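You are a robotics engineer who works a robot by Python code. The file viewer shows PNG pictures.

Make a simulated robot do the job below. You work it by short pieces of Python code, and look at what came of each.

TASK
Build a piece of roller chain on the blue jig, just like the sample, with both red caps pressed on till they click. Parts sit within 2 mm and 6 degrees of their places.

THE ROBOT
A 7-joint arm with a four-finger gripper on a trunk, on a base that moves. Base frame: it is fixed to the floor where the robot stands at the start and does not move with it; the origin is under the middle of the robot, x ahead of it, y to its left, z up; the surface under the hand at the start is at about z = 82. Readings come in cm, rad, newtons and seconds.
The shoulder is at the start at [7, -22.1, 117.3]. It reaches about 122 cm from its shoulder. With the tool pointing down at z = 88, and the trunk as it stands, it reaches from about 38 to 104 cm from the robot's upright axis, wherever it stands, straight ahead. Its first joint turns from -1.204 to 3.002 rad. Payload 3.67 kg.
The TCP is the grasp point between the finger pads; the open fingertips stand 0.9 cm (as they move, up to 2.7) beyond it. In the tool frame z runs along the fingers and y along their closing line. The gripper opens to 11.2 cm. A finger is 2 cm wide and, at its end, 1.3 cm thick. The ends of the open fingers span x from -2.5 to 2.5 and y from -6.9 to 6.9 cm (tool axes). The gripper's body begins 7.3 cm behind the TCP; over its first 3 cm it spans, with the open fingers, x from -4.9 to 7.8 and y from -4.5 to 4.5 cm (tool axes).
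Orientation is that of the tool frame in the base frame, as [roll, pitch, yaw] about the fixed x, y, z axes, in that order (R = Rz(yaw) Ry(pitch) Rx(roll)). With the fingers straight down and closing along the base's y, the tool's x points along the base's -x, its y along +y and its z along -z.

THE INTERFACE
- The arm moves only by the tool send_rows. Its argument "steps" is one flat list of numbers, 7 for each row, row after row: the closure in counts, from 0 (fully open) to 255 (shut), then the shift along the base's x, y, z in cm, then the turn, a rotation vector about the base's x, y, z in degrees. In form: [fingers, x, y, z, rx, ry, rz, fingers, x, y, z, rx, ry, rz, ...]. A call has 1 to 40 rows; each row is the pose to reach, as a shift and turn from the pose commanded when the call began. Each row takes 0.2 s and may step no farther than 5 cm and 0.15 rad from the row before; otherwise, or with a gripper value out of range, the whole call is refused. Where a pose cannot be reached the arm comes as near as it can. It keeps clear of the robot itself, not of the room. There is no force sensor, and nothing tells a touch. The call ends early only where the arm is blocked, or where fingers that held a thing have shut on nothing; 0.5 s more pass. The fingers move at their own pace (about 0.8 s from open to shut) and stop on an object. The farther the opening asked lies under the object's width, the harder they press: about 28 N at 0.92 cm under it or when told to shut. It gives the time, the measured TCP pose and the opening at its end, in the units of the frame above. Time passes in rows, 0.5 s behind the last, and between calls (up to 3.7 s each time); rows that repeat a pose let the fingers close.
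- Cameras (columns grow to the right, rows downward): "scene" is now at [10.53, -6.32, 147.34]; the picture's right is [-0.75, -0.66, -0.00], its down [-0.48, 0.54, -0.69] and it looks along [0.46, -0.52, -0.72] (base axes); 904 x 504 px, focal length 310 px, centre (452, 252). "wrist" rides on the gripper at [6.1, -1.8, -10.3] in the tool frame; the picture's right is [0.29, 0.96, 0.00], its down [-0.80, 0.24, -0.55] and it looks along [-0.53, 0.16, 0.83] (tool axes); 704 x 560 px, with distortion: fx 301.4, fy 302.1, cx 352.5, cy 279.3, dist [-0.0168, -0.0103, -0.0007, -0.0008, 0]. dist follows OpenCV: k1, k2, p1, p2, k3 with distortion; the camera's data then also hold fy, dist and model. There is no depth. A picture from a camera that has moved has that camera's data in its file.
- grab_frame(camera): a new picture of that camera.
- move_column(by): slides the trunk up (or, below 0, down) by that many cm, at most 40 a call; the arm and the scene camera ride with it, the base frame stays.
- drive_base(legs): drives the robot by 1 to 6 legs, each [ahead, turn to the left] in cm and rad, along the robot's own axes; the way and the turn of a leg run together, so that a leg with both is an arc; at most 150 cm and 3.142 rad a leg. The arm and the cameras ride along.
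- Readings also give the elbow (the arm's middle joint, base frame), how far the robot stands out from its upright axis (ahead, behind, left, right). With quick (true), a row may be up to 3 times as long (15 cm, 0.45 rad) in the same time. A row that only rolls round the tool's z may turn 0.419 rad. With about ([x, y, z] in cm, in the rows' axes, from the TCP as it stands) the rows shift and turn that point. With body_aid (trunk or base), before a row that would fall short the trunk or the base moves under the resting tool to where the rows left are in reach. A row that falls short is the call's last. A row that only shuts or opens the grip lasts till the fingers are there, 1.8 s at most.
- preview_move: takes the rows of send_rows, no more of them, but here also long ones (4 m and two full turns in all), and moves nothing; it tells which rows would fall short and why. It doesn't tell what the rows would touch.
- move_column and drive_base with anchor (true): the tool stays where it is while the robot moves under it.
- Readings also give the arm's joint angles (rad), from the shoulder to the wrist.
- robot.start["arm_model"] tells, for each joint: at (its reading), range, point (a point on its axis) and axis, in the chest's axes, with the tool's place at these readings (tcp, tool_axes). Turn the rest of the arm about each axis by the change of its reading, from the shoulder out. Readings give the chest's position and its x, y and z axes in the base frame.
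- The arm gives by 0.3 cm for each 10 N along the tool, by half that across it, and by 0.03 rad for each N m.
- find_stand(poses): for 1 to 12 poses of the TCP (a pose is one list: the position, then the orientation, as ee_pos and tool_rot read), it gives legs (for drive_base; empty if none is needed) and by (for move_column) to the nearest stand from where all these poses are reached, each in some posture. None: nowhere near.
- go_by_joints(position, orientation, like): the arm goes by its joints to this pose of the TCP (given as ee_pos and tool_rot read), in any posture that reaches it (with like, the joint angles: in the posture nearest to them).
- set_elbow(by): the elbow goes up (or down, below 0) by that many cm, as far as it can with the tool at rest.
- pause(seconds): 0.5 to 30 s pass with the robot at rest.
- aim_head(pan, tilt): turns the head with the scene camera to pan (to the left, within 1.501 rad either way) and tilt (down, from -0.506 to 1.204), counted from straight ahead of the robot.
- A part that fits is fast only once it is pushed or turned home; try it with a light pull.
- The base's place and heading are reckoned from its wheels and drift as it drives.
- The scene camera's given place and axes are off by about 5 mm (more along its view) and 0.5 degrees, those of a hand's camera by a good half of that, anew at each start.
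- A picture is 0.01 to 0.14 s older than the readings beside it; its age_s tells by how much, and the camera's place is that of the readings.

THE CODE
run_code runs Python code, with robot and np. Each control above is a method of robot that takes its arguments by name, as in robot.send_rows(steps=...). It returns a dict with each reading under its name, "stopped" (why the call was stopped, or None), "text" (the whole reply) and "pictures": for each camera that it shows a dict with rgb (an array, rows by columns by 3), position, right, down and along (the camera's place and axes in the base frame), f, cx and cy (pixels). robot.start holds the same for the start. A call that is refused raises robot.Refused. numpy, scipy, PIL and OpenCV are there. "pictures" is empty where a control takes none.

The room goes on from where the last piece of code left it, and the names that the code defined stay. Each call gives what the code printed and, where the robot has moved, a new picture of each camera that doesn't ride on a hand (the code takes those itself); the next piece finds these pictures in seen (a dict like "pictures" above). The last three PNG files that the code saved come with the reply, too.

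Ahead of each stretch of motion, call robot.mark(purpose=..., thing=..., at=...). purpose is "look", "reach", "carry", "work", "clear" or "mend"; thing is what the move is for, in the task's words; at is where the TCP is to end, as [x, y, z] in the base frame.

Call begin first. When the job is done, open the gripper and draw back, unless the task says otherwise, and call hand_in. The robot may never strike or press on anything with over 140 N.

Request:
begin()

```text
The code runs in /workdir/runs/start0.
time: 0.0
ee_pos: [45.98, -57.25, 117.28]
tool_rot: [-3.141, 0.0, -3.141]
gripper_width: 11.23
joint angles: [1.778, 1.648, 1.862, 2.084, -1.325, -2.011, 0.489]
elbow: [6.23, -73.96, 118.38]
trunk travel left (down, up): [-62.1, 21.9]
robot x, y, heading: [0.12, 0.16, 0.003]
stands out: [52.4, 28.0, 30.0, 82.3]
chest position: [0.01, -0.17, 117.29]
chest axes: [[1.0, 0.0, -0.0001], [0.0, 1.0, 0.0008], [0.0001, -0.0008, 1.0]]
head pan, tilt: [-0.843, 0.803]
at 0 s; pictures: scene
```

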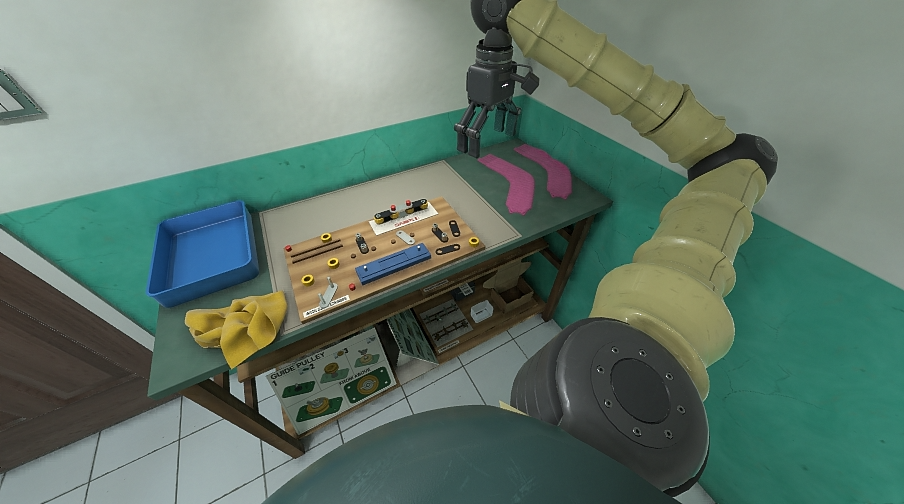

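```python
from PIL import Image
import cv2
print(robot.start.keys())
for k,v in robot.start.items():
    if k not in('pictures','text'): print(k,v)
s=robot.start['pictures']['scene']
print({k:v for k,v in s.items() if k!='rgb'})
im=Image.fromarray(s['rgb'])
im.crop((270,180,510,330)).resize((1440,900),Image.LANCZOS).save('a.png')
r=robot.grab_frame(camera='wrist')
w=r['pictures']['wrist']
print({k:v for k,v in w.items() if k!='rgb'})
Image.fromarray(w['rgb']).save('w.png')
```

```text
dict_keys(['stopped', 'text', 'time', 'ee_pos', 'tool_rot', 'gripper_width', 'joint angles', 'elbow', 'trunk travel left (down, up)', 'robot x, y, heading', 'stands out', 'chest position', 'chest axes', 'head pan, tilt', 'pictures', 'arm_model'])
stopped None
time 0.0
ee_pos [45.98, -57.25, 117.28]
tool_rot [-3.141, 0.0, -3.141]
gripper_width 11.23
joint angles [1.778, 1.648, 1.862, 2.084, -1.325, -2.011, 0.489]
elbow [6.23, -73.96, 118.38]
trunk travel left (down, up) [-62.1, 21.9]
robot x, y, heading [0.12, 0.16, 0.003]
stands out [52.4, 28.0, 30.0, 82.3]
chest position [0.01, -0.17, 117.29]
chest axes [[1.0, 0.0, -0.0001], [0.0, 1.0, 0.0008], [0.0001, -0.0008, 1.0]]
head pan, tilt [-0.843, 0.803]
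arm_model {'at': [1.77867, 1.64759, 1.86314, 2.08357, -1.32418, -2.0101, 0.48852], 'range': [[-1.15192, 2.96706], [-0.40143, 2.56563], [-2.56563, 2.56563], [0.03491, 2.51327], [-2.86234, 2.86234], [-2.00713, 2.00713], [-3.00197, 3.00197]], 'point': [[6.98, -13.53, 0.02], [6.98, -22.06, 0.03], [5.81, -37.61, -0.21], [6.28, -74.17, 0.99], [19.88, -70.94, 8.33], [45.96, -57.06, 22.2], [45.96, -57.06, 16.7]], 'axis': [[0.0, -1.0, 0.0008], [0.2065, -0.0008, -0.9784], [-0.0751, -0.9971, -0.0151], [-0.4789, 0.0228, 0.8776], [0.799, 0.4254, 0.4249], [0.4696, -0.8829, 0.001], [0.0002, -0.0011, -1.0]], 'slides': [False, False, False, False, False, False, False], 'tcp': [45.96, -57.08, 0.05], 'tool_axes': [[-1.0, -0.0003, -0.0002], [-0.0003, 1.0, -0.0011], [0.0002, -0.0011, -1.0]]}
{'position': array([ 10.53,  -6.32, 147.34]), 'right': array([-7.472e-01, -6.646e-01, -4.000e-04]), 'down': array([-0.4778,  0.5376, -0.6948]), 'along': array([ 0.462 , -0.5189, -0.7192]), 'f': 310.0, 'cx': 452.0, 'cy': 252.0, 'age_s': 0.025}
{'position': array([ 39.93, -59.04, 127.52]), 'right': array([-2.893e-01,  9.572e-01, -2.000e-04]), 'down': array([0.7969, 0.241 , 0.554 ]), 'along': array([ 0.5303,  0.1601, -0.8325]), 'f': 301.4, 'cx': 352.5, 'cy': 279.3, 'fy': 302.1, 'dist': array([-0.0168, -0.0103, -0.0007, -0.0008,  0.    ]), 'model': 'radial', 'age_s': 0.019}
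at 0 s; pictures: a.png, w.png
```

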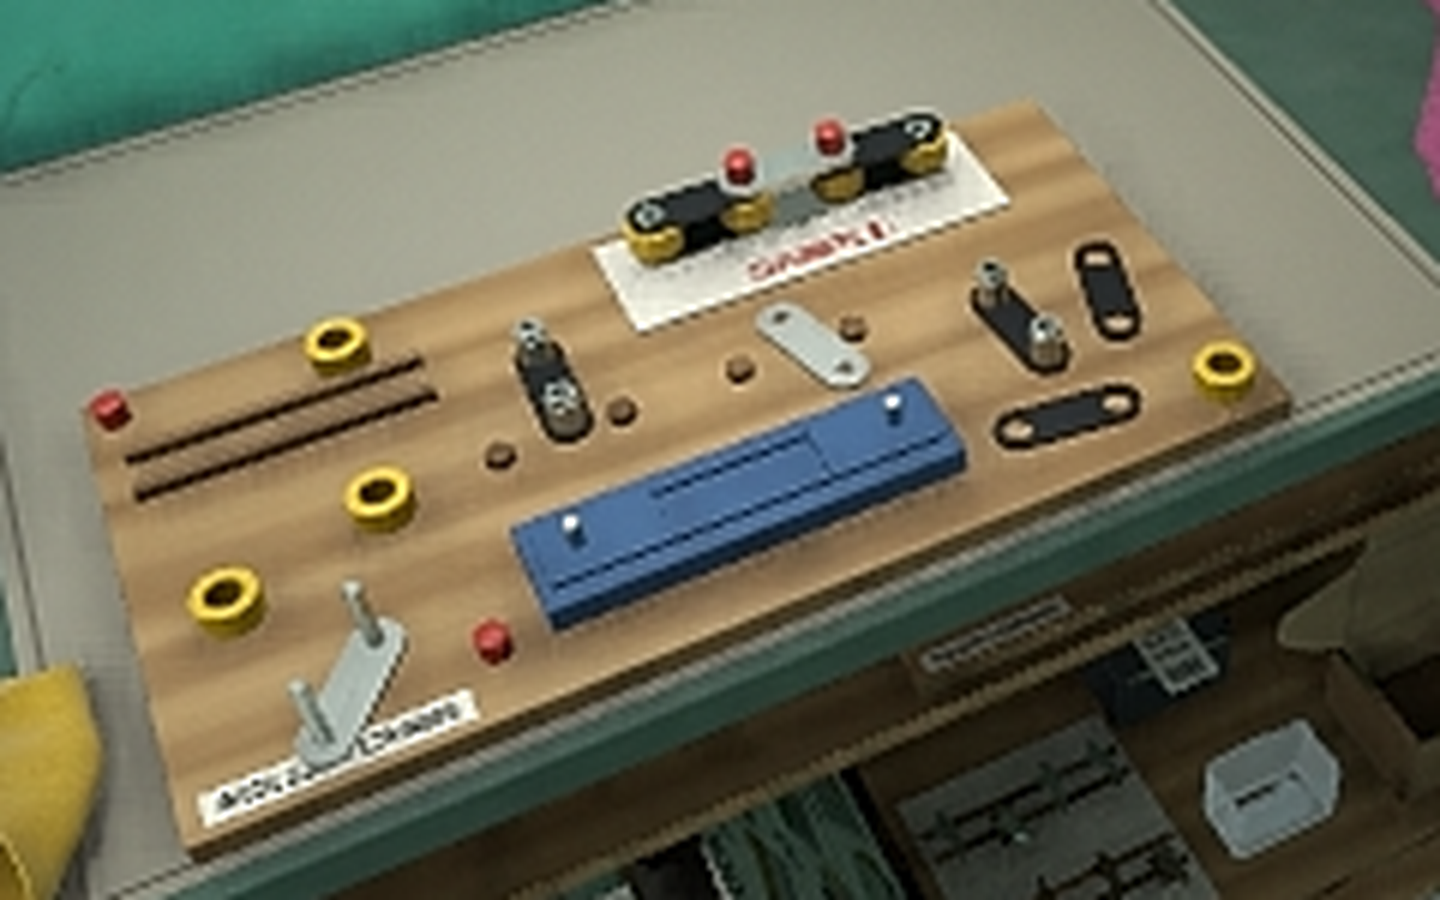

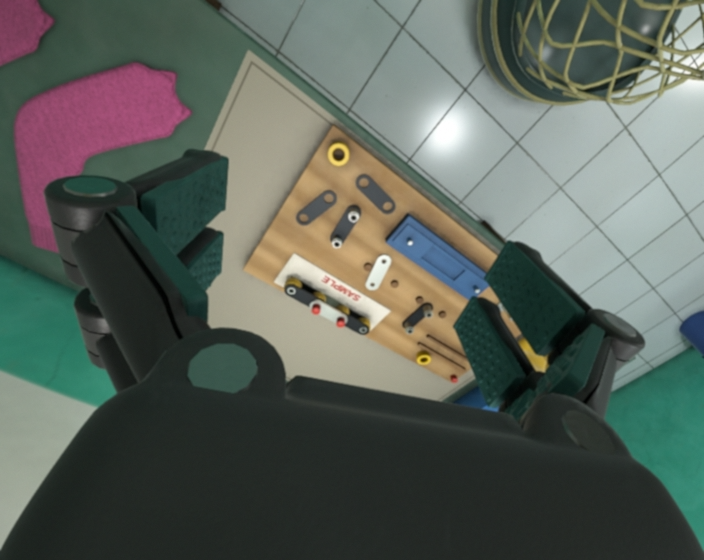

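```python
from scipy.spatial.transform import Rotation as Rot
from scipy.optimize import least_squares
def camR(c): 
    M=np.array([c['right'],c['down'],c['along']],float).T
    u,_,vt=np.linalg.svd(M); return u@vt
def Kd(c):
    K=np.array([[c['f'],0,c['cx']],[0,c.get('fy',c['f']),c['cy']],[0,0,1.]])
    return K,np.array(c.get('dist',np.zeros(5)),float)
def ray(c,uv):
    K,d=Kd(c)
    p=cv2.undistortPoints(np.array(uv,float).reshape(-1,1,2),K,d).reshape(-1,2)
    v=np.c_[p,np.ones(len(p))]@camR(c).T
    v/=np.linalg.norm(v,axis=1)[:,None]
    return v[0] if len(v)==1 else v
def onz(c,uv,z):
    v=np.atleast_2d(ray(c,uv)); p=np.array(c['position'])
    o=p+v*((z-p[2])/v[:,2])[:,None]
    return o[0] if len(o)==1 else o
def proj(c,P):
    K,d=Kd(c); P=np.array(P,float).reshape(-1,3)
    q=(P-c['position'])@camR(c)
    o=cv2.projectPoints(q,np.zeros(3),np.zeros(3),K,d)[0].reshape(-1,2)
    return o[0] if len(o)==1 else o
def tri(obs):
    A=np.zeros((3,3));b=np.zeros(3)
    for c,uv in obs:
        v=ray(c,uv);M=np.eye(3)-np.outer(v,v);A+=M;b+=M@c['position']
    P=np.linalg.solve(A,b)
    return P,[np.round(proj(c,P)-uv,1) for c,uv in obs]
def zoom(c,box,k,name,grid=True):
    im=Image.fromarray(c['rgb'] if isinstance(c,dict) else c).crop(box).resize(((box[2]-box[0])*k,(box[3]-box[1])*k),Image.BICUBIC)
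    a=np.array(im)
    if grid:
        st=10 if k>=5 else 20
        for x in range((box[0]//st+1)*st,box[2],st):
            X=int((x-box[0]+.5)*k); cv2.line(a,(X,0),(X,8),(255,255,0),1); cv2.putText(a,str(x),(X-12,20),0,.38,(255,255,0),1)
        for y in range((box[1]//st+1)*st,box[3],st):
            Y=int((y-box[1]+.5)*k); cv2.line(a,(0,Y),(8,Y),(255,255,0),1); cv2.putText(a,str(y),(10,Y+4),0,.38,(255,255,0),1)
    Image.fromarray(a).save(name)
def avg(cam,n=6):
    cs=[robot.grab_frame(camera=cam)['pictures'][cam] for i in range(n)]
    c=dict(cs[-1]); c['rgb']=np.mean([x['rgb'].astype(float) for x in cs],0).round().astype(np.uint8); return c
s0=avg('scene'); w0=avg('wrist')
zoom(w0,(240,120,500,400),4,'w.png')
zoom(s0,(360,185,490,265),11,'a.png')
zoom(s0,(275,220,405,325),10,'b.png')
```

```text
at 0 s; pictures: w.png, a.png, b.png
```

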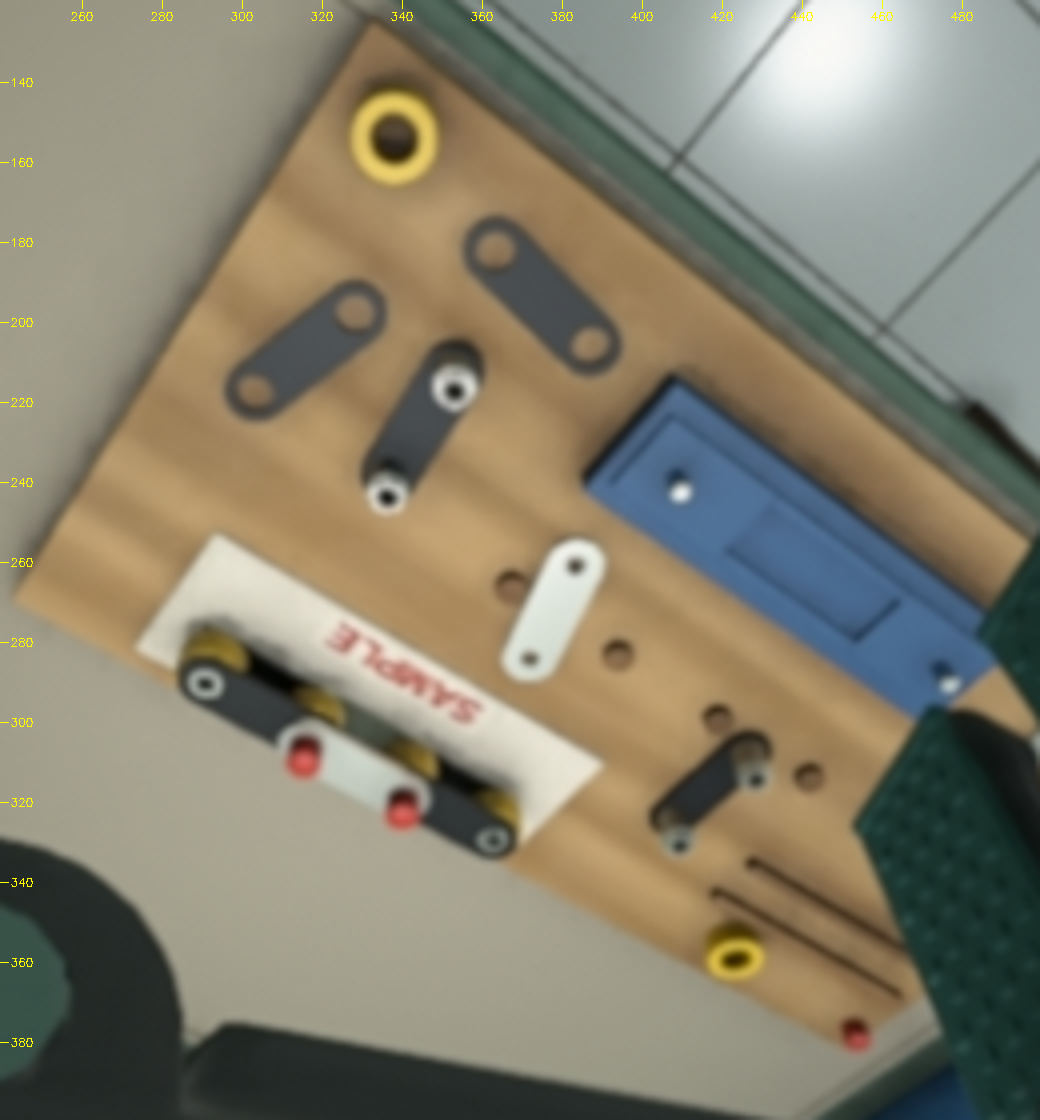

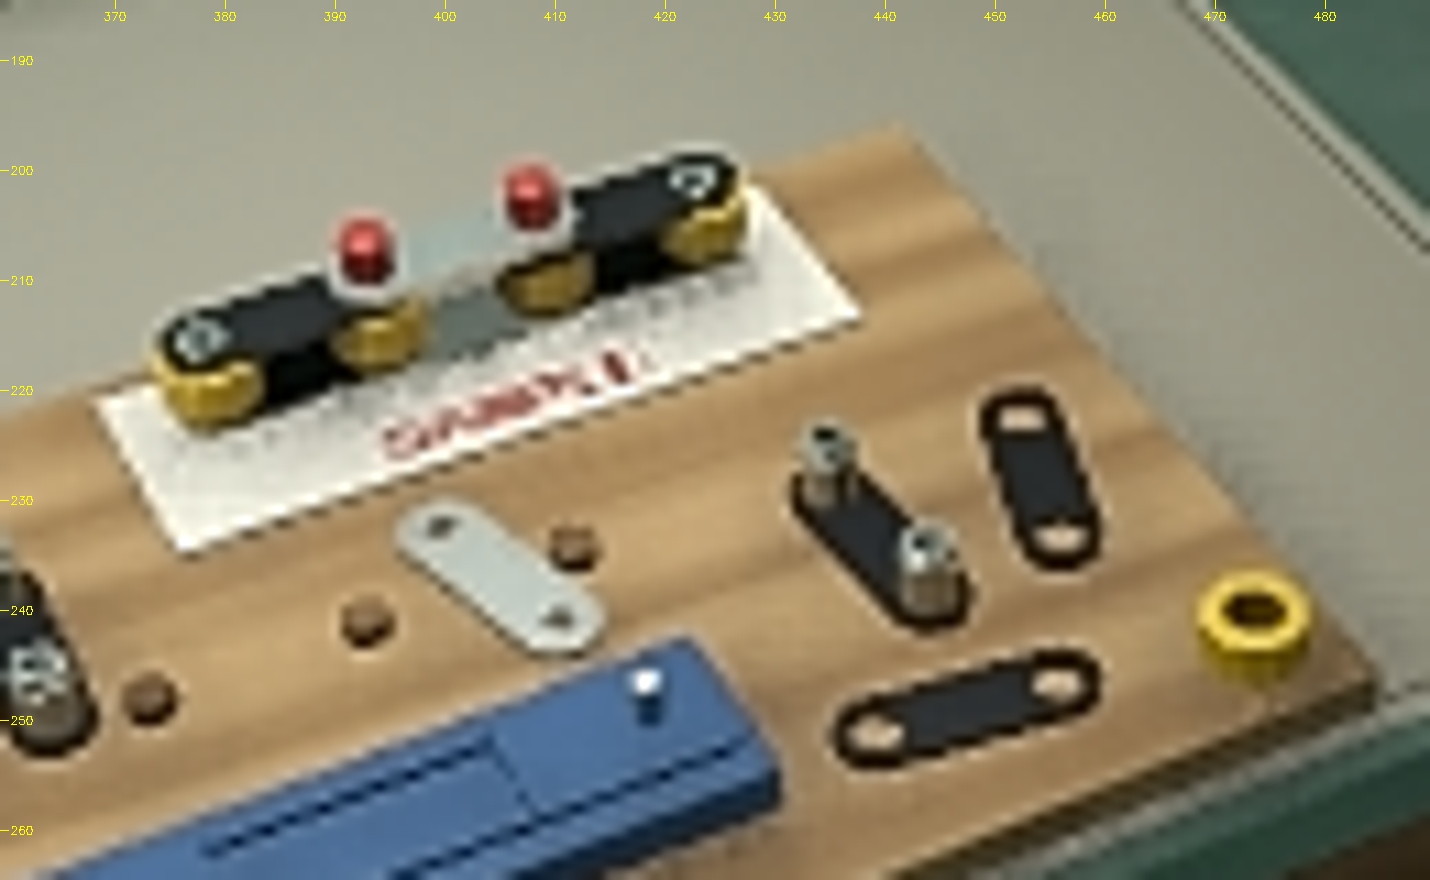

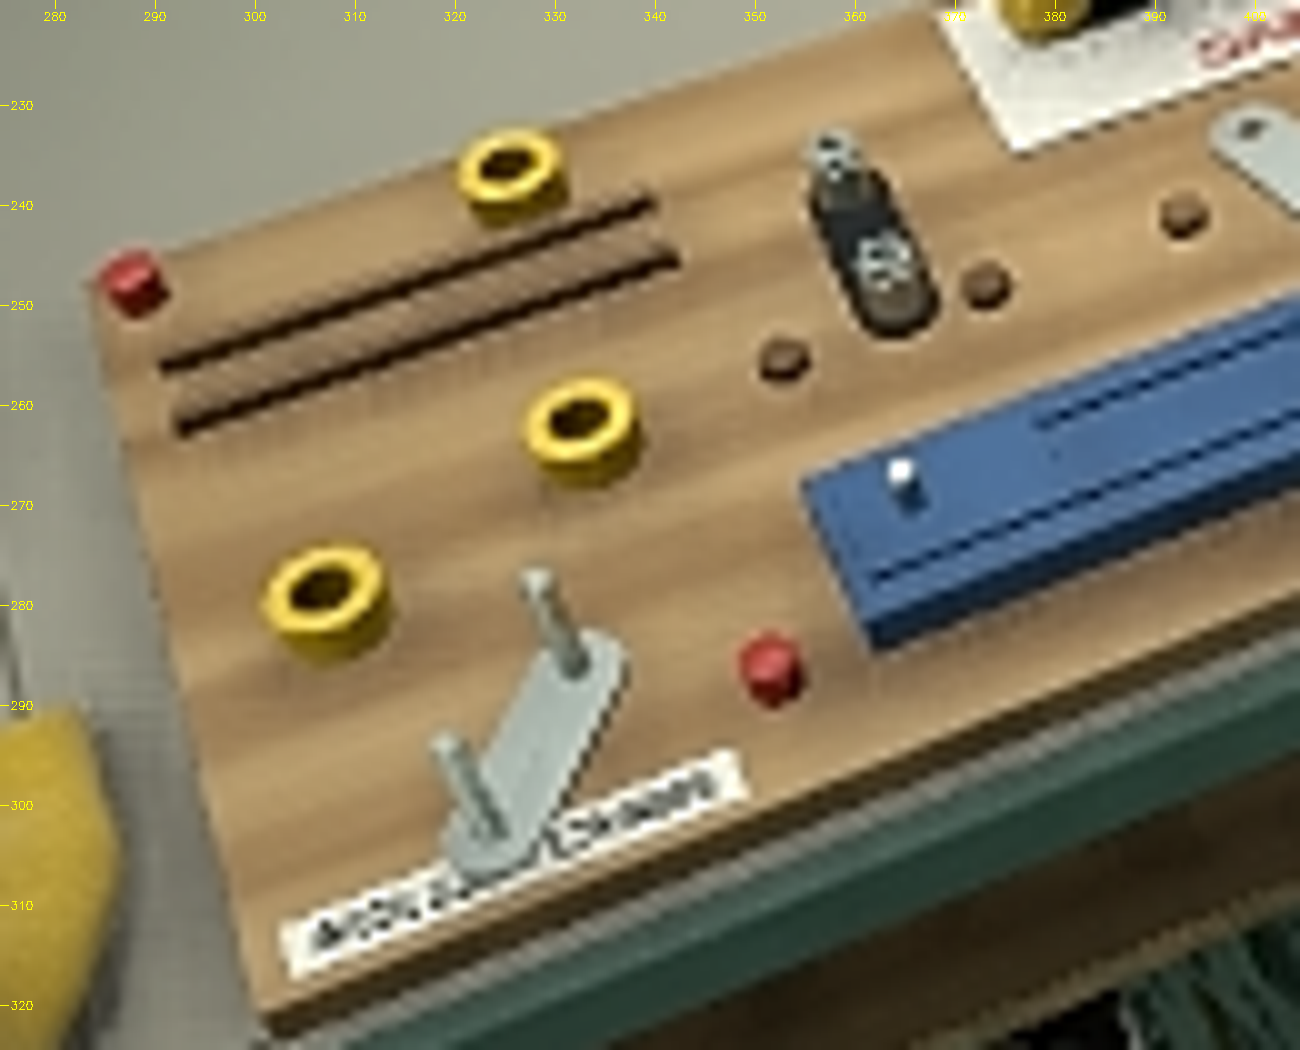

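```python
def Z(box,k): return lambda x,y:(box[0]+x/k-.5,box[1]+y/k-.5)
W=Z((240,120),4);A=Z((360,185),11);B=Z((275,220),10)
pts={'rollR':(W(394,137),A(1253,611)),
'ipA1':(W(495,249),A(1056,684)),'ipA2':(W(590,344),A(878,734)),
'ipB1':(W(356,311),A(1061,538)),'ipB2':(W(255,391),A(1020,416)),
'blA1':(W(454,389),A(927,545)),'blA2':(W(386,495),A(826,439)),
'op1':(W(576,566),A(559,618)),'op2':(W(529,658),A(442,524)),
'pegR':(W(681,492),A(646,682)),'pegL':(W(950,684),B(901,470)),
'blB1':(W(757,779),B(884,256)),'blB2':(W(679,845),B(832,147)),
'rollF':(W(735,959),B(509,165)),'capF':(W(857,1041),B(131,272)),
'scap1':(W(304,763),A(531,184)),'scap2':(W(402,815),A(364,238)),
'sb1':(W(205,683),A(694,179)),'sb2':(W(492,840),A(199,339)),
'card1':(W(217,533),A(861,316)),'card2':(W(605,765),A(183,553)),
'bc1':(W(374,17),A(1380,680)),'bc2':(W(14,598),A(899,122)),
'jig1':(W(587,484),A(688,636)),'jig2':(W(678,379),A(780,768))}
P0={}
for k,(a,b) in pts.items():
    P,e=tri([(w0,np.array(a)),(s0,np.array(b))]);P0[k]=P;print(k,P.round(2),e)
for k,uv,z in [('rollM',B(580,418),85.3),('rollL',B(323,590),85.3),('capN',B(770,655),85),('pin1b',B(575,665),84),('pin2b',B(493,828),84)]:
    print(k,onz(s0,uv,z).round(2))
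```

```text
rollR [ 48.44 -58.42  85.8 ] [array([0.3, 1.6]), array([0.7, 0.2])]
ipA1 [ 51.32 -53.98  84.47] [array([0.2, 1.8]), array([0.8, 0.3])]
ipA2 [ 53.58 -49.57  84.45] [array([0.1, 1.4]), array([0.6, 0.3])]
ipB1 [ 54.84 -58.16  84.62] [array([0.2, 1.5]), array([0.6, 0.3])]
ipB2 [ 58.86 -61.03  84.8 ] [array([0.2, 1.6]), array([0.7, 0.4])]
blA1 [ 55.98 -54.1   86.43] [array([0.1, 1.6]), array([0.7, 0.4])]
blA2 [ 60.82 -55.34  86.46] [array([0.1, 1.7]), array([0.7, 0.5])]
op1 [ 62.57 -46.87  84.69] [array([0. , 1.6]), array([0.7, 0.5])]
op2 [ 67.53 -47.23  84.73] [array([0. , 1.9]), array([0.8, 0.7])]
pegR [ 57.03 -44.99  87.41] [array([0. , 1.6]), array([0.7, 0.5])]
pegL [ 62.07 -30.79  87.3 ] [array([0. , 1.9]), array([1. , 0.8])]
blB1 [ 69.76 -35.77  86.3 ] [array([-0. ,  1.7]), array([0.8, 0.7])]
blB2 [ 74.54 -37.53  86.25] [array([-0. ,  1.7]), array([0.8, 0.8])]
rollF [ 81.8  -31.21  85.4 ] [array([-0.1,  1.7]), array([0.8, 0.9])]
capF [ 86.31 -21.76  85.04] [array([-0. ,  1.7]), array([0.8, 1. ])]
scap1 [ 72.51 -55.62  88.94] [array([-0.1,  1.8]), array([0.7, 0.7])]
scap2 [ 74.24 -50.94  88.82] [array([-0.1,  1.9]), array([0.7, 0.8])]
sb1 [ 70.9  -60.33  87.32] [array([-0. ,  1.8]), array([0.7, 0.6])]
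sb2 [ 76.06 -46.24  87.08] [array([-0.1,  1.9]), array([0.8, 0.9])]
card1 [ 65.27 -61.29  84.76] [array([0.1, 1.5]), array([0.6, 0.4])]
card2 [ 72.19 -41.92  84.54] [array([-0. ,  1.2]), array([0.5, 0.5])]
bc1 [ 45.38 -59.99  84.15] [array([0.3, 1.3]), array([0.5, 0.1])]
bc2 [ 70.77 -68.84  84.84] [array([0.1, 1.7]), array([0.7, 0.5])]
jig1 [ 58.59 -47.96  85.75] [array([0.1, 2.4]), array([1.1, 0.7])]
jig2 [ 53.61 -46.24  85.69] [array([0.1, 2.2]), array([1. , 0.6])]
rollM [ 72.22 -27.    85.3 ]
rollL [ 71.99 -19.21  85.3 ]
capN [ 61.89 -25.68  85.  ]
pin1b [ 66.19 -22.46  84.  ]
pin2b [ 63.34 -18.26  84.  ]
at 0 s; pictures: none, as the robot has not moved
```

```python
import pickle
def Rtool(a):  # fingers down, tool x at azimuth a (deg)
    a=np.radians(a); x=np.array([np.cos(a),np.sin(a),0]); z=np.array([0,0,-1.]); return np.c_[x,np.cross(z,x),z]
def Rmeas(r): return Rot.from_euler('xyz',r['tool_rot']).as_matrix()
ST={'p':np.array(robot.start['ee_pos'],float),'a':180.0,'g':0,'last':robot.start}
LOG=[]
def show(r):
    R=Rmeas(r); e=Rot.from_matrix(R@Rtool(ST['a']).T).as_rotvec(degrees=True)
    print('t',r['time'],'stop',r['stopped'],'cmd',ST['p'].round(2),round(ST['a'],2),ST['g'],'| meas',r['ee_pos'],'d',(np.array(r['ee_pos'])-ST['p']).round(2),'rot err',e.round(2),'w',r['gripper_width'],'q',r['joint angles'],'elbow',r['elbow'],'chest',r['chest position'])
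def plan(way,v=3.5,w=7.5,rnd=2.0,nmin=2):
    # way: list of (pos, azimuth, grip); a rounded path with eased ends
    K=np.array([[*ST['p'],ST['a'],ST['g']]]+[[*p,a,g] for p,a,g in way],float)
    d=np.maximum(np.linalg.norm(np.diff(K[:,:3],axis=0),axis=1)/v,np.abs(np.diff(K[:,3]))/w); d=np.maximum(d,1e-3)
    s=np.r_[0,np.cumsum(d)]; N=600; ss=np.linspace(0,s[-1],N)
    Q=np.c_[[np.interp(ss,s,K[:,i]) for i in range(5)]].T
    h=int(min(rnd/v/s[-1]*N,N//4))
    if h>0 and len(way)>1:
        Qp=np.r_[2*Q[0]-Q[h:0:-1],Q,2*Q[-1]-Q[-2:-h-2:-1]]
        Q=np.c_[[np.convolve(Qp[:,i],np.ones(2*h+1)/(2*h+1),'valid') for i in range(5)]].T
    n=max(nmin,int(np.ceil(s[-1]+2))); t=np.linspace(0,n,n*50+1); ra=min(2,n/2)
    vel=np.minimum(1,np.minimum(t,n-t)/ra); u=np.cumsum(vel);u=(u-u[0])/(u[-1]-u[0]); u=u[50::50]*s[-1]
    return np.c_[[np.interp(u,ss,Q[:,i]) for i in range(5)]].T
def rows(Q):
    o=[]
    for q in Q: o+=[int(round(q[4])),*[float(x) for x in (q[:3]-ST['p'])],0.,0.,float(q[3]-ST['a'])]
    return o
def send(Q):
    Q=np.array(Q,float)
    r=robot.send_rows(steps=rows(Q))
    ST.update(p=Q[-1,:3].copy(),a=float(Q[-1,3]),g=int(round(Q[-1,4])),last=r); LOG.append((Q[-1].copy(),{k:v for k,v in r.items() if k!='pictures'}))
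    show(r)
    if r['stopped']: print(r['text'])
    return r
def go(way,**k): return send(plan(way,**k))
V={}
def snap(name,n=6):
    c=avg('wrist',n); c['tcp']=np.array(ST['last']['ee_pos']); c['Rt']=Rmeas(ST['last']); c['w']=ST['last']['gripper_width']; c['cmd']=(ST['p'].copy(),ST['a'],ST['g'])
    V[name]=c; Image.fromarray(c['rgb']).crop((0,0,704,430)).resize((1408,860),Image.BICUBIC).save('w.png'); return c
snap('v0')
Q=plan([((54,-49,103),222,0),((59.5,-37,98.5),255,0),((64.8,-20.4,95),304,120)])
print(len(Q)); print(robot.preview_move(steps=rows(Q))['text'])
robot.mark(purpose='reach',thing='pin link (light plate with two pins)',at=[64.8,-20.4,87.2])
r=go([((54,-49,103),222,0)])
print(r['text'])
c=snap('v1')
```

```text
19
every row is in reach
t 2.8 stop None cmd [ 54. -49. 103.] 222.0 0 | meas [54.18, -49.2, 103.07] d [ 0.18 -0.2   0.07] rot err [-0.11 -0.02 -0.03] w 11.23 q [1.66, 1.515, 1.649, 2.133, -1.478, -1.712, -0.108] elbow [13.52, -74.04, 118.44] chest [0.01, -0.17, 117.29]
time: 2.8
ee_pos: [54.18, -49.2, 103.07]
tool_rot: [-3.14, -0.001, -2.409]
gripper_width: 11.23
joint angles: [1.66, 1.515, 1.649, 2.133, -1.478, -1.712, -0.108]
elbow: [13.52, -74.04, 118.44]
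joints allow a turn about the tool's z of: [2.967, -2.793]
trunk travel left (down, up): [-62.1, 21.9]
robot x, y, heading: [0.12, 0.16, 0.003]
stands out: [61.0, 28.0, 30.0, 82.1]
chest position: [0.01, -0.17, 117.29]
chest axes: [[1.0, 0.0001, -0.0002], [-0.0001, 1.0, 0.0008], [0.0002, -0.0008, 1.0]]
head pan, tilt: [-0.843, 0.803]
at 3 s; pictures: scene, w.png
```

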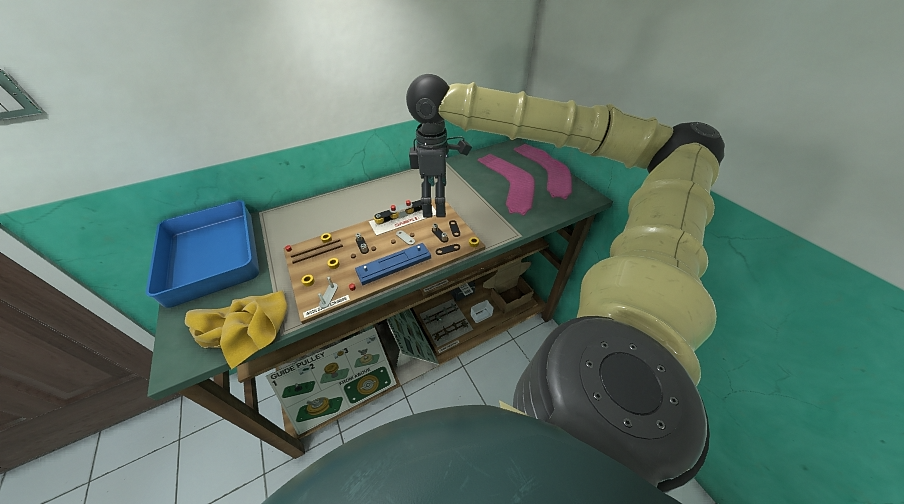

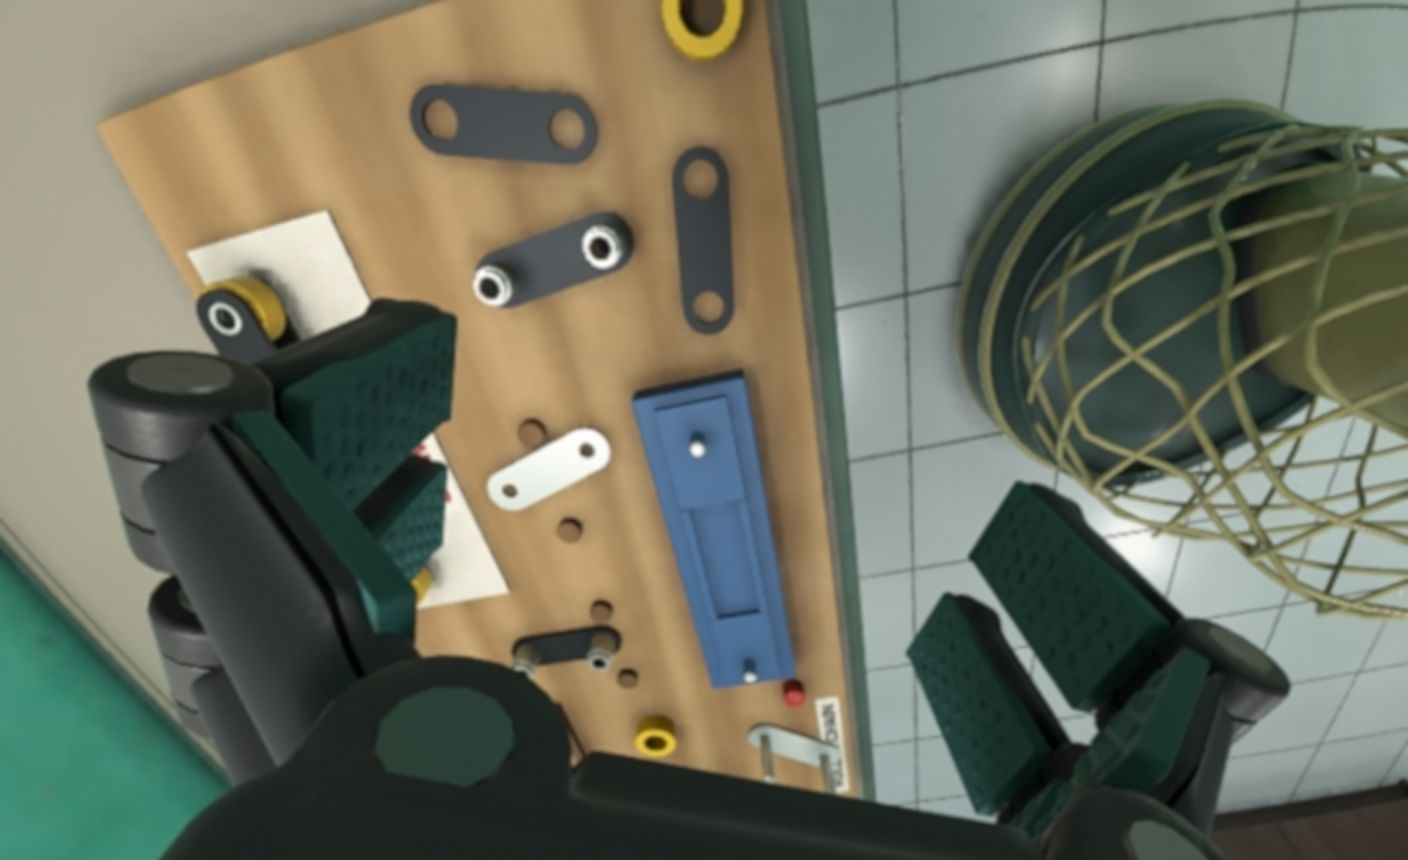

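```python
s1=avg('scene')
r=go([((59.8,-37.2,94),252,0)])
c=snap('v2'); s2=avg('scene')
for k,c in V.items():
    print(k,(c['Rt'].T@(c['position']-c['tcp'])).round(3),Rot.from_matrix(c['Rt'].T@camR(c)).as_rotvec(degrees=True).round(3))
```

```text
t 4.7 stop None cmd [ 59.8 -37.2  94. ] 252.0 0 | meas [59.63, -37.25, 94.05] d [-0.17 -0.05  0.05] rot err [ 0.21  0.09 -0.  ] w 11.23 q [1.536, 1.283, 1.588, 2.135, -1.585, -1.56, -0.405] elbow [25.36, -70.71, 116.56] chest [-0.02, -0.18, 117.26]
v0 [  6.051  -1.792 -10.239] [-28.906 -21.447  70.986]
v1 [  5.995  -1.855 -10.151] [-28.827 -21.348  70.971]
v2 [  5.92   -1.886 -10.243] [-28.87  -21.529  71.008]
at 5 s; pictures: scene, w.png
```

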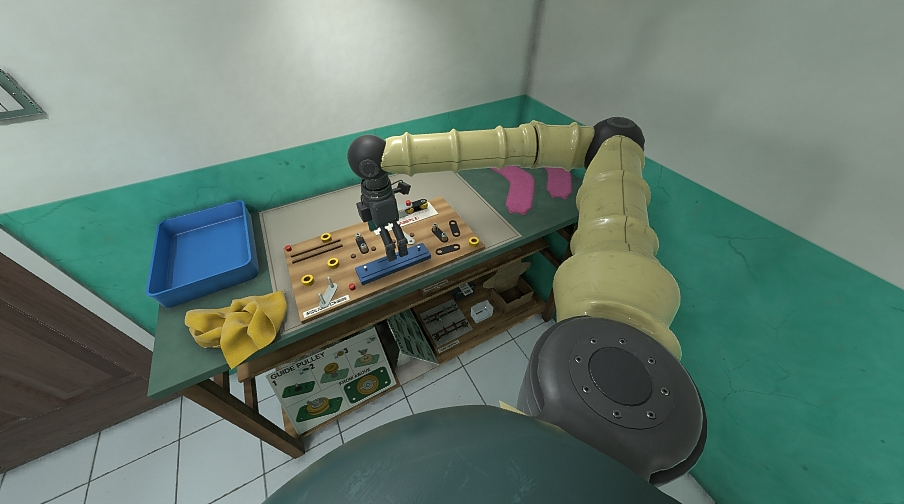

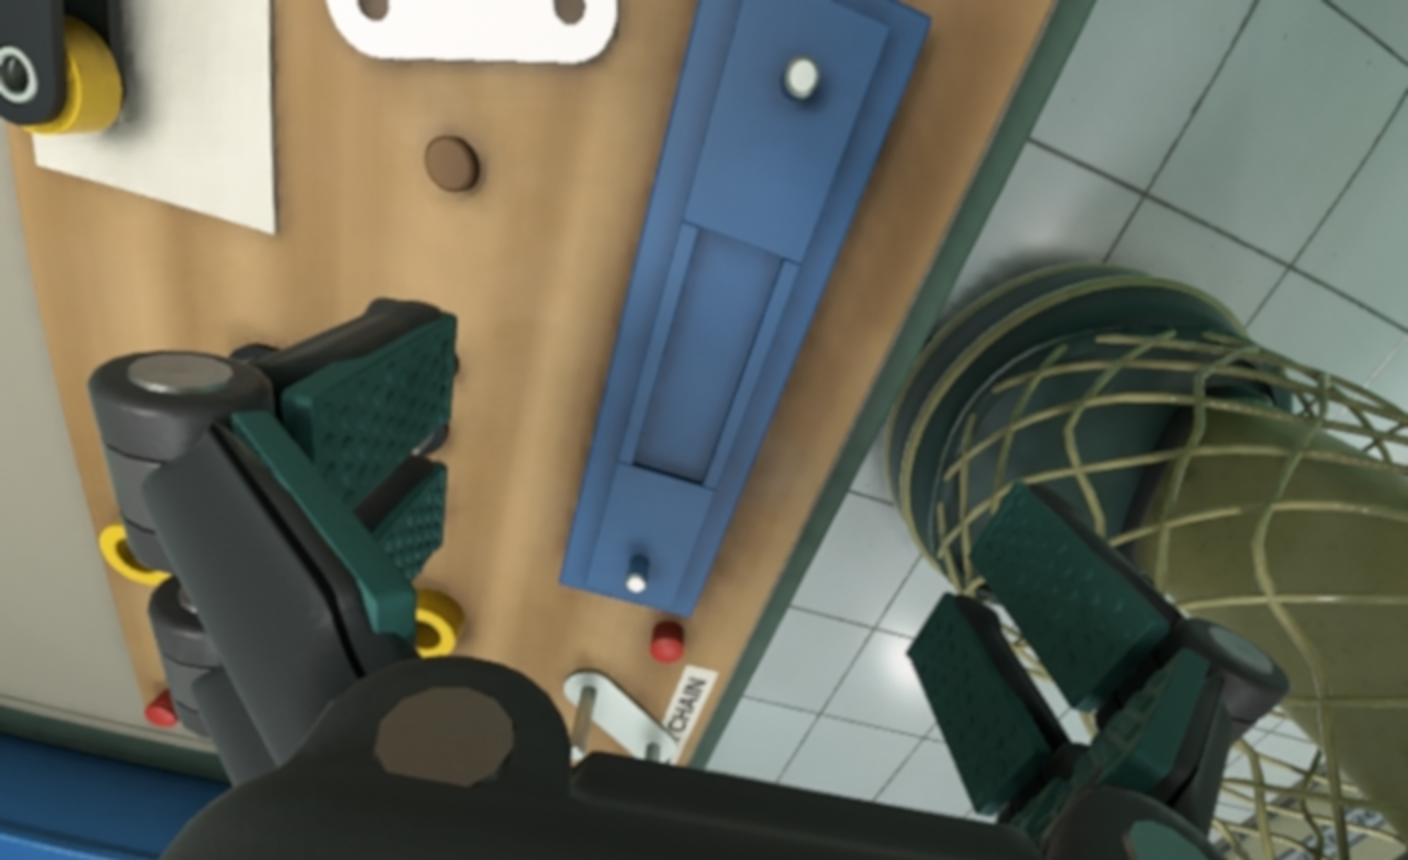

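```python
def enh(c,lo=0,hi=160):
    return np.clip((c['rgb'].astype(float)-lo)*255/(hi-lo),0,255).astype(np.uint8)
zoom(enh(V['v2'],20,180),(310,0,480,150),7,'a.png')
zoom(enh(V['v2'],20,180),(265,200,395,385),7,'b.png')
zoom(enh(V['v1'],20,180),(300,175,440,400),6,'c.png')
```

```text
at 5 s; pictures: a.png, b.png, c.png
```

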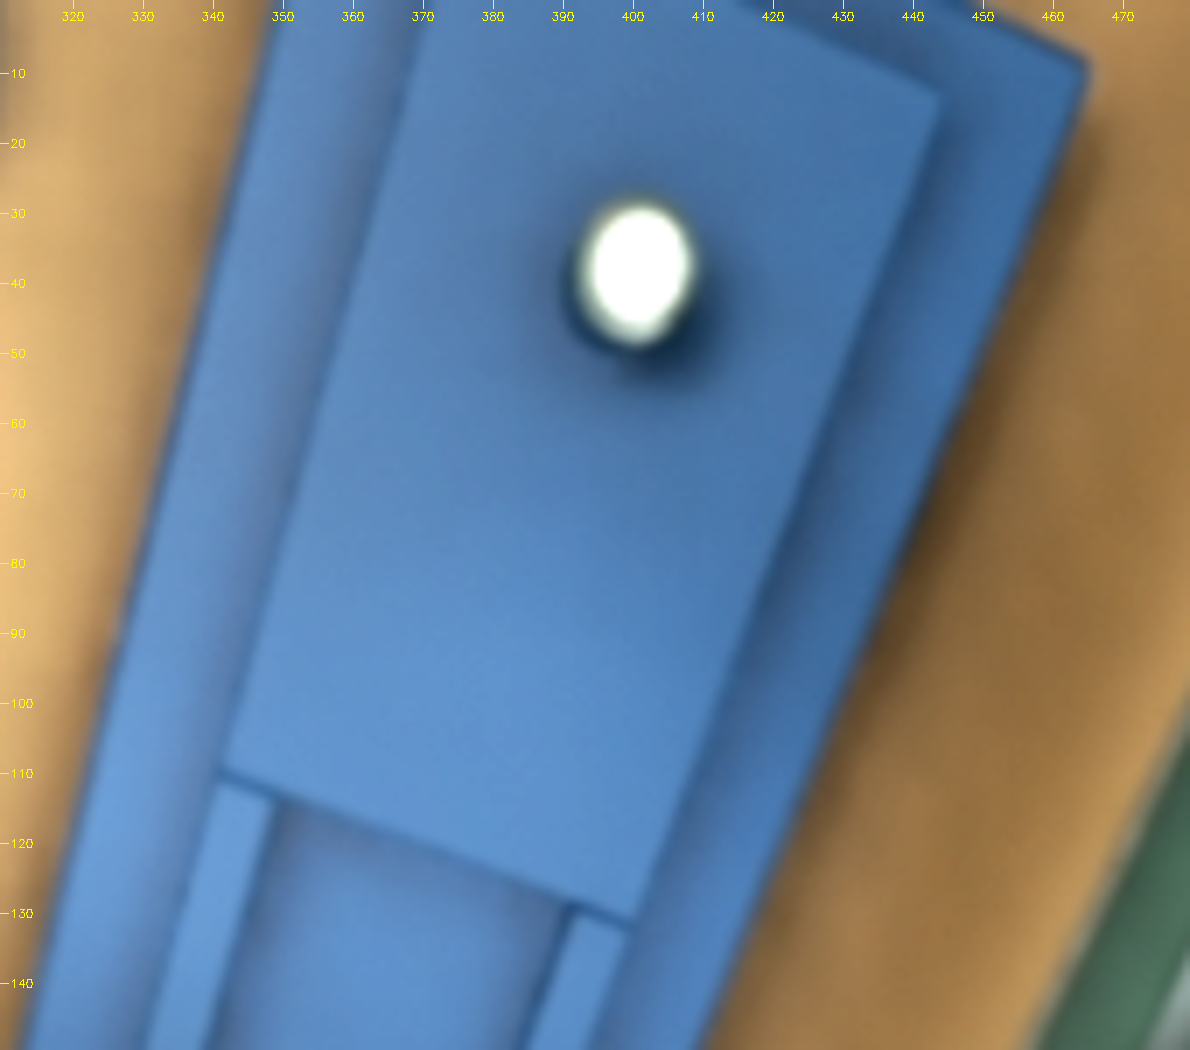

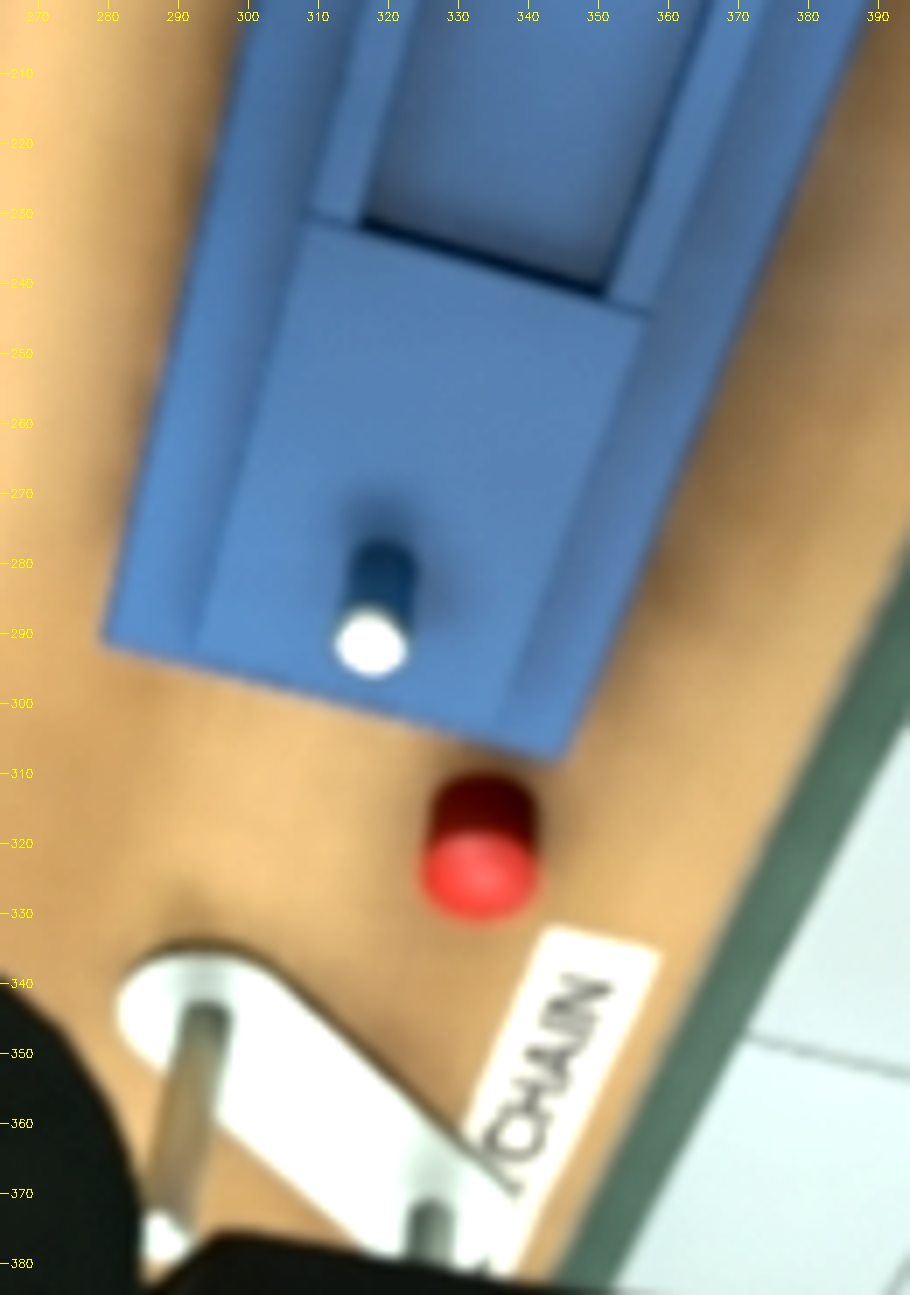

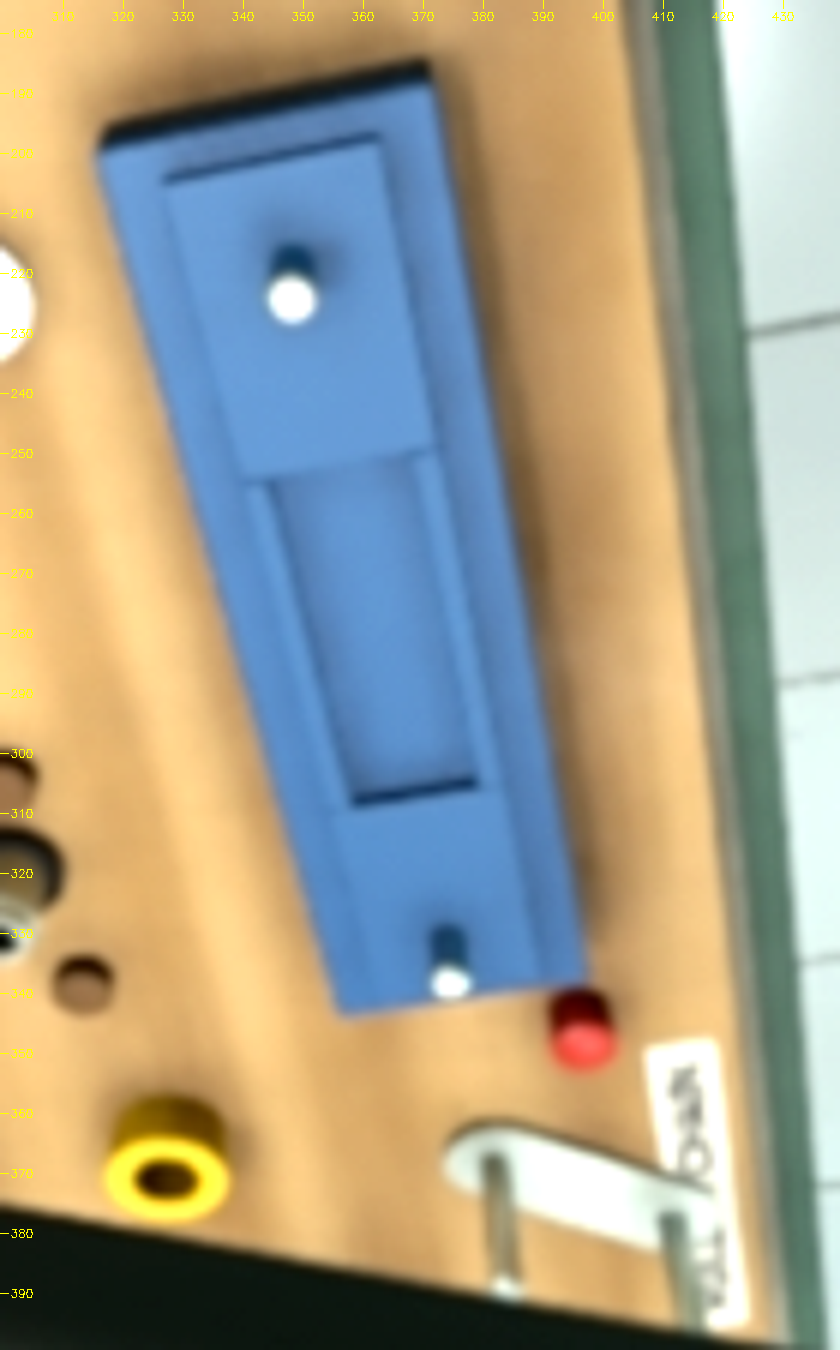

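```python
zoom(enh(V['v1'],0,140),(130,140,250,330),6,'a.png')
zoom(enh(V['v2'],0,140),(440,230,620,420),6,'b.png')
Rc0=np.mean([c['Rt'].T@camR(c) for c in V.values()],0); tc0=np.mean([c['Rt'].T@(c['position']-c['tcp']) for c in V.values()],0)
def mkcam(c,R,p):
    d=dict(c); d.update(position=np.array(p,float),right=R[:,0],down=R[:,1],along=R[:,2]); return d
ct=mkcam(V['v1'],Rc0,tc0)
def ony(c,uv,y):
    v=ray(c,uv); return c['position']+v*(y-c['position'][1])/v[1]
W2=Z((0,0),2)
for uv,y in [((455,317),-1),((451,420),-1),((446,465),-1),((443,545),-1),((1020,483),1),((970,555),1),((945,594),1),((908,652),1)]:
    print(ony(ct,W2(*uv),y*5.615).round(2))
b=Z((265,200),7);cc=Z((300,175),6);a=Z((310,0),7)
print('pin1 top',tri([(V['v2'],np.array(b(167,1238))),(V['v1'],np.array(cc(507,1288))),(s0,np.array(B(536,578)))]))
print('capN',tri([(V['v2'],np.array(b(480,877))),(V['v1'],np.array(cc(584,1046))),(s0,np.array(B(770,655)))]))
print('pegR',tri([(V['v2'],np.array(a(640,268))),(V['v1'],np.array(cc(292,299))),(w0,np.array(W(681,492)))]))
print('pegL',tri([(V['v2'],np.array(b(371,645))),(V['v1'],np.array(cc(451,983))),(w0,np.array(W(950,684)))]))
```

```text
[ 2.31 -5.62  1.58]
[ 0.15 -5.62  1.79]
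[-0.86 -5.62  1.67]
[-3.09 -5.62  1.84]
[2.72 5.62 0.46]
[0.88 5.62 0.56]
[-0.21  5.62  0.56]
[-2.    5.62  0.54]
pin1 top (array([ 65.59661348, -22.45568633,  87.61583707]), [array([-0.8,  0.5]), array([-1.,  2.]), array([1.2, 1. ])])
capN (array([ 61.66327095, -25.75447897,  84.83972162]), [array([0. , 0.2]), array([-1.2,  1.8]), array([0.9, 0.7])])
pegR (array([ 57.2256178 , -44.96239948,  86.53383682]), [array([1.4, 2.5]), array([0.5, 0.5]), array([-1.2,  0.1])])
pegL (array([ 62.59266643, -29.92982474,  85.69125453]), [array([-0.3,  0.3]), array([0.3, 0.1]), array([-0.3, -0.1])])
at 5 s; pictures: a.png, b.png
```

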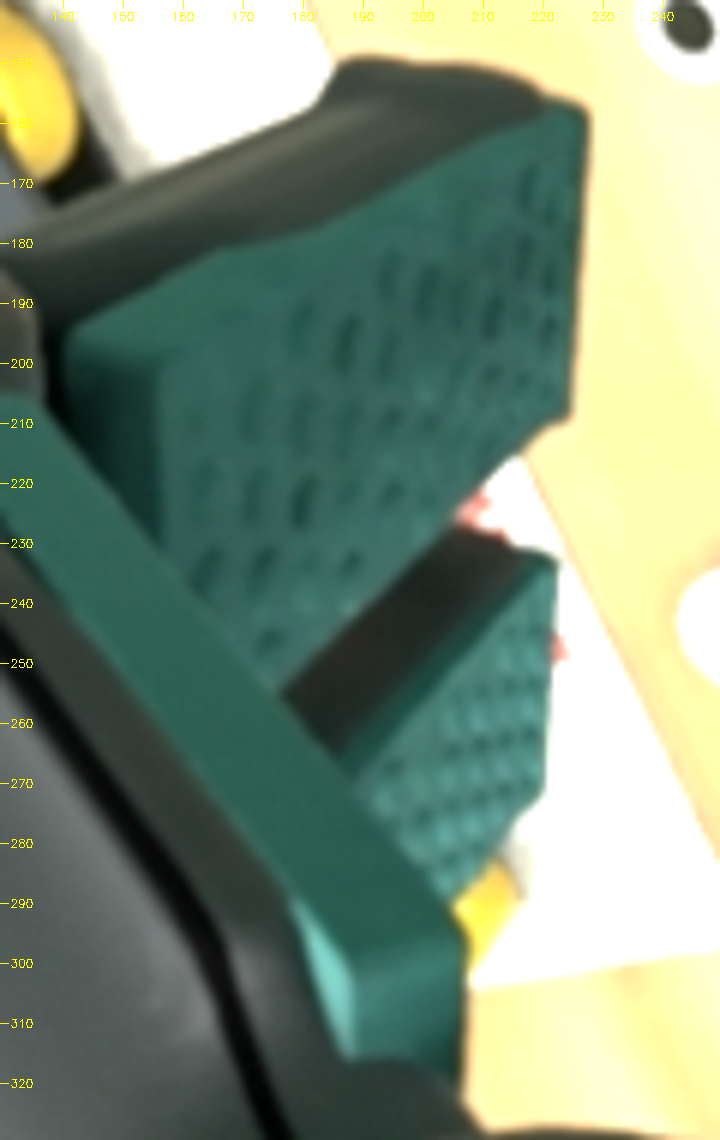

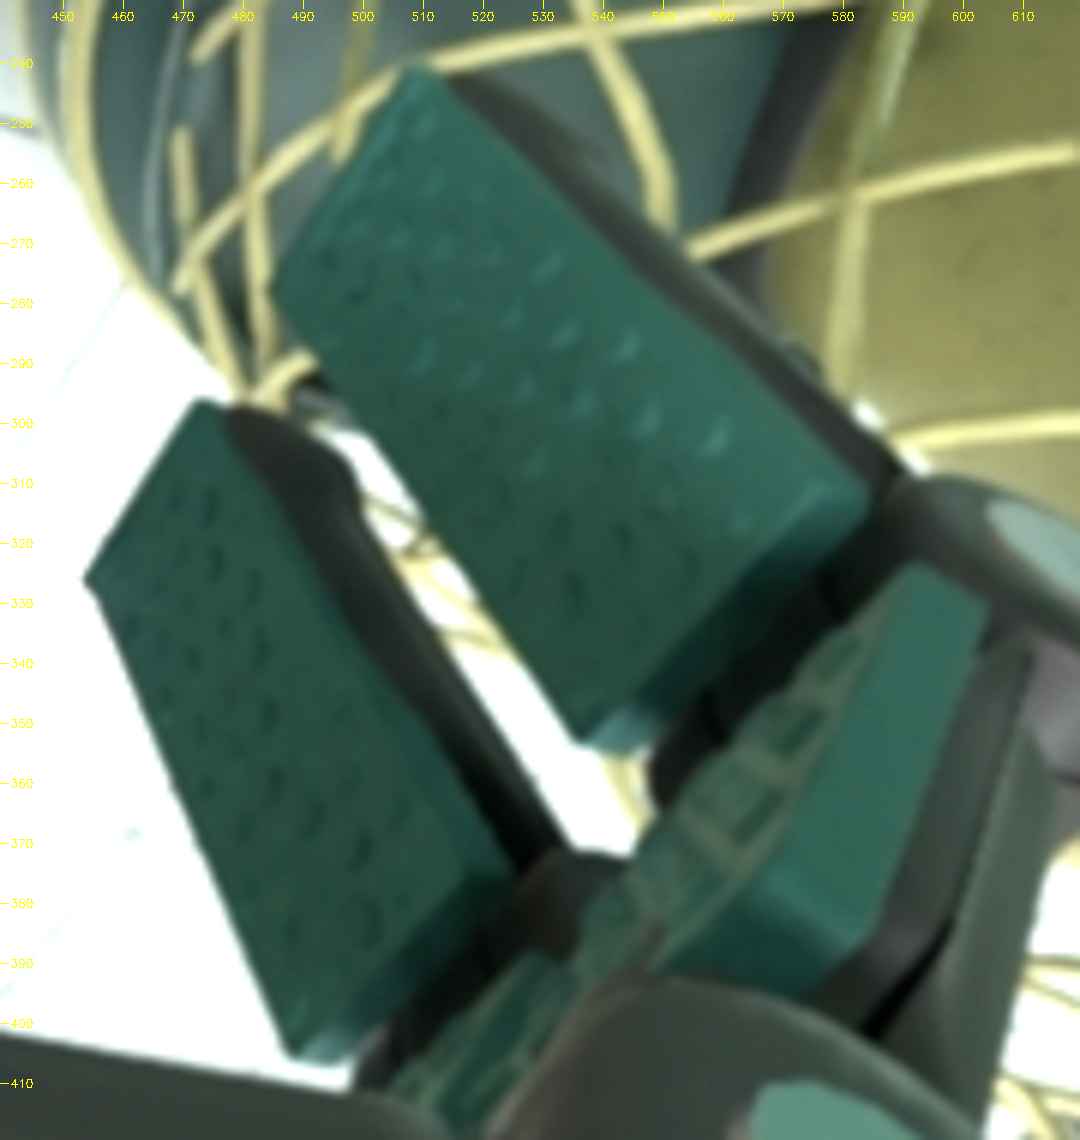

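```python
r=go([((64.5,-20.3,92),304,140)])
c=snap('v3'); s3=avg('scene')
zoom(s3,(270,190,400,325),8,'a.png')
```

```text
t 7.1 stop None cmd [ 64.5 -20.3  92. ] 304.0 140 | meas [64.61, -20.3, 92.09] d [0.11 0.   0.09] rot err [ 0.11  0.04 -0.04] w 4.92 q [1.491, 0.939, 1.592, 2.063, -1.632, -1.553, -1.04] elbow [40.57, -61.83, 115.24] chest [0.04, -0.06, 117.84]
at 7 s; pictures: scene, w.png, a.png
```

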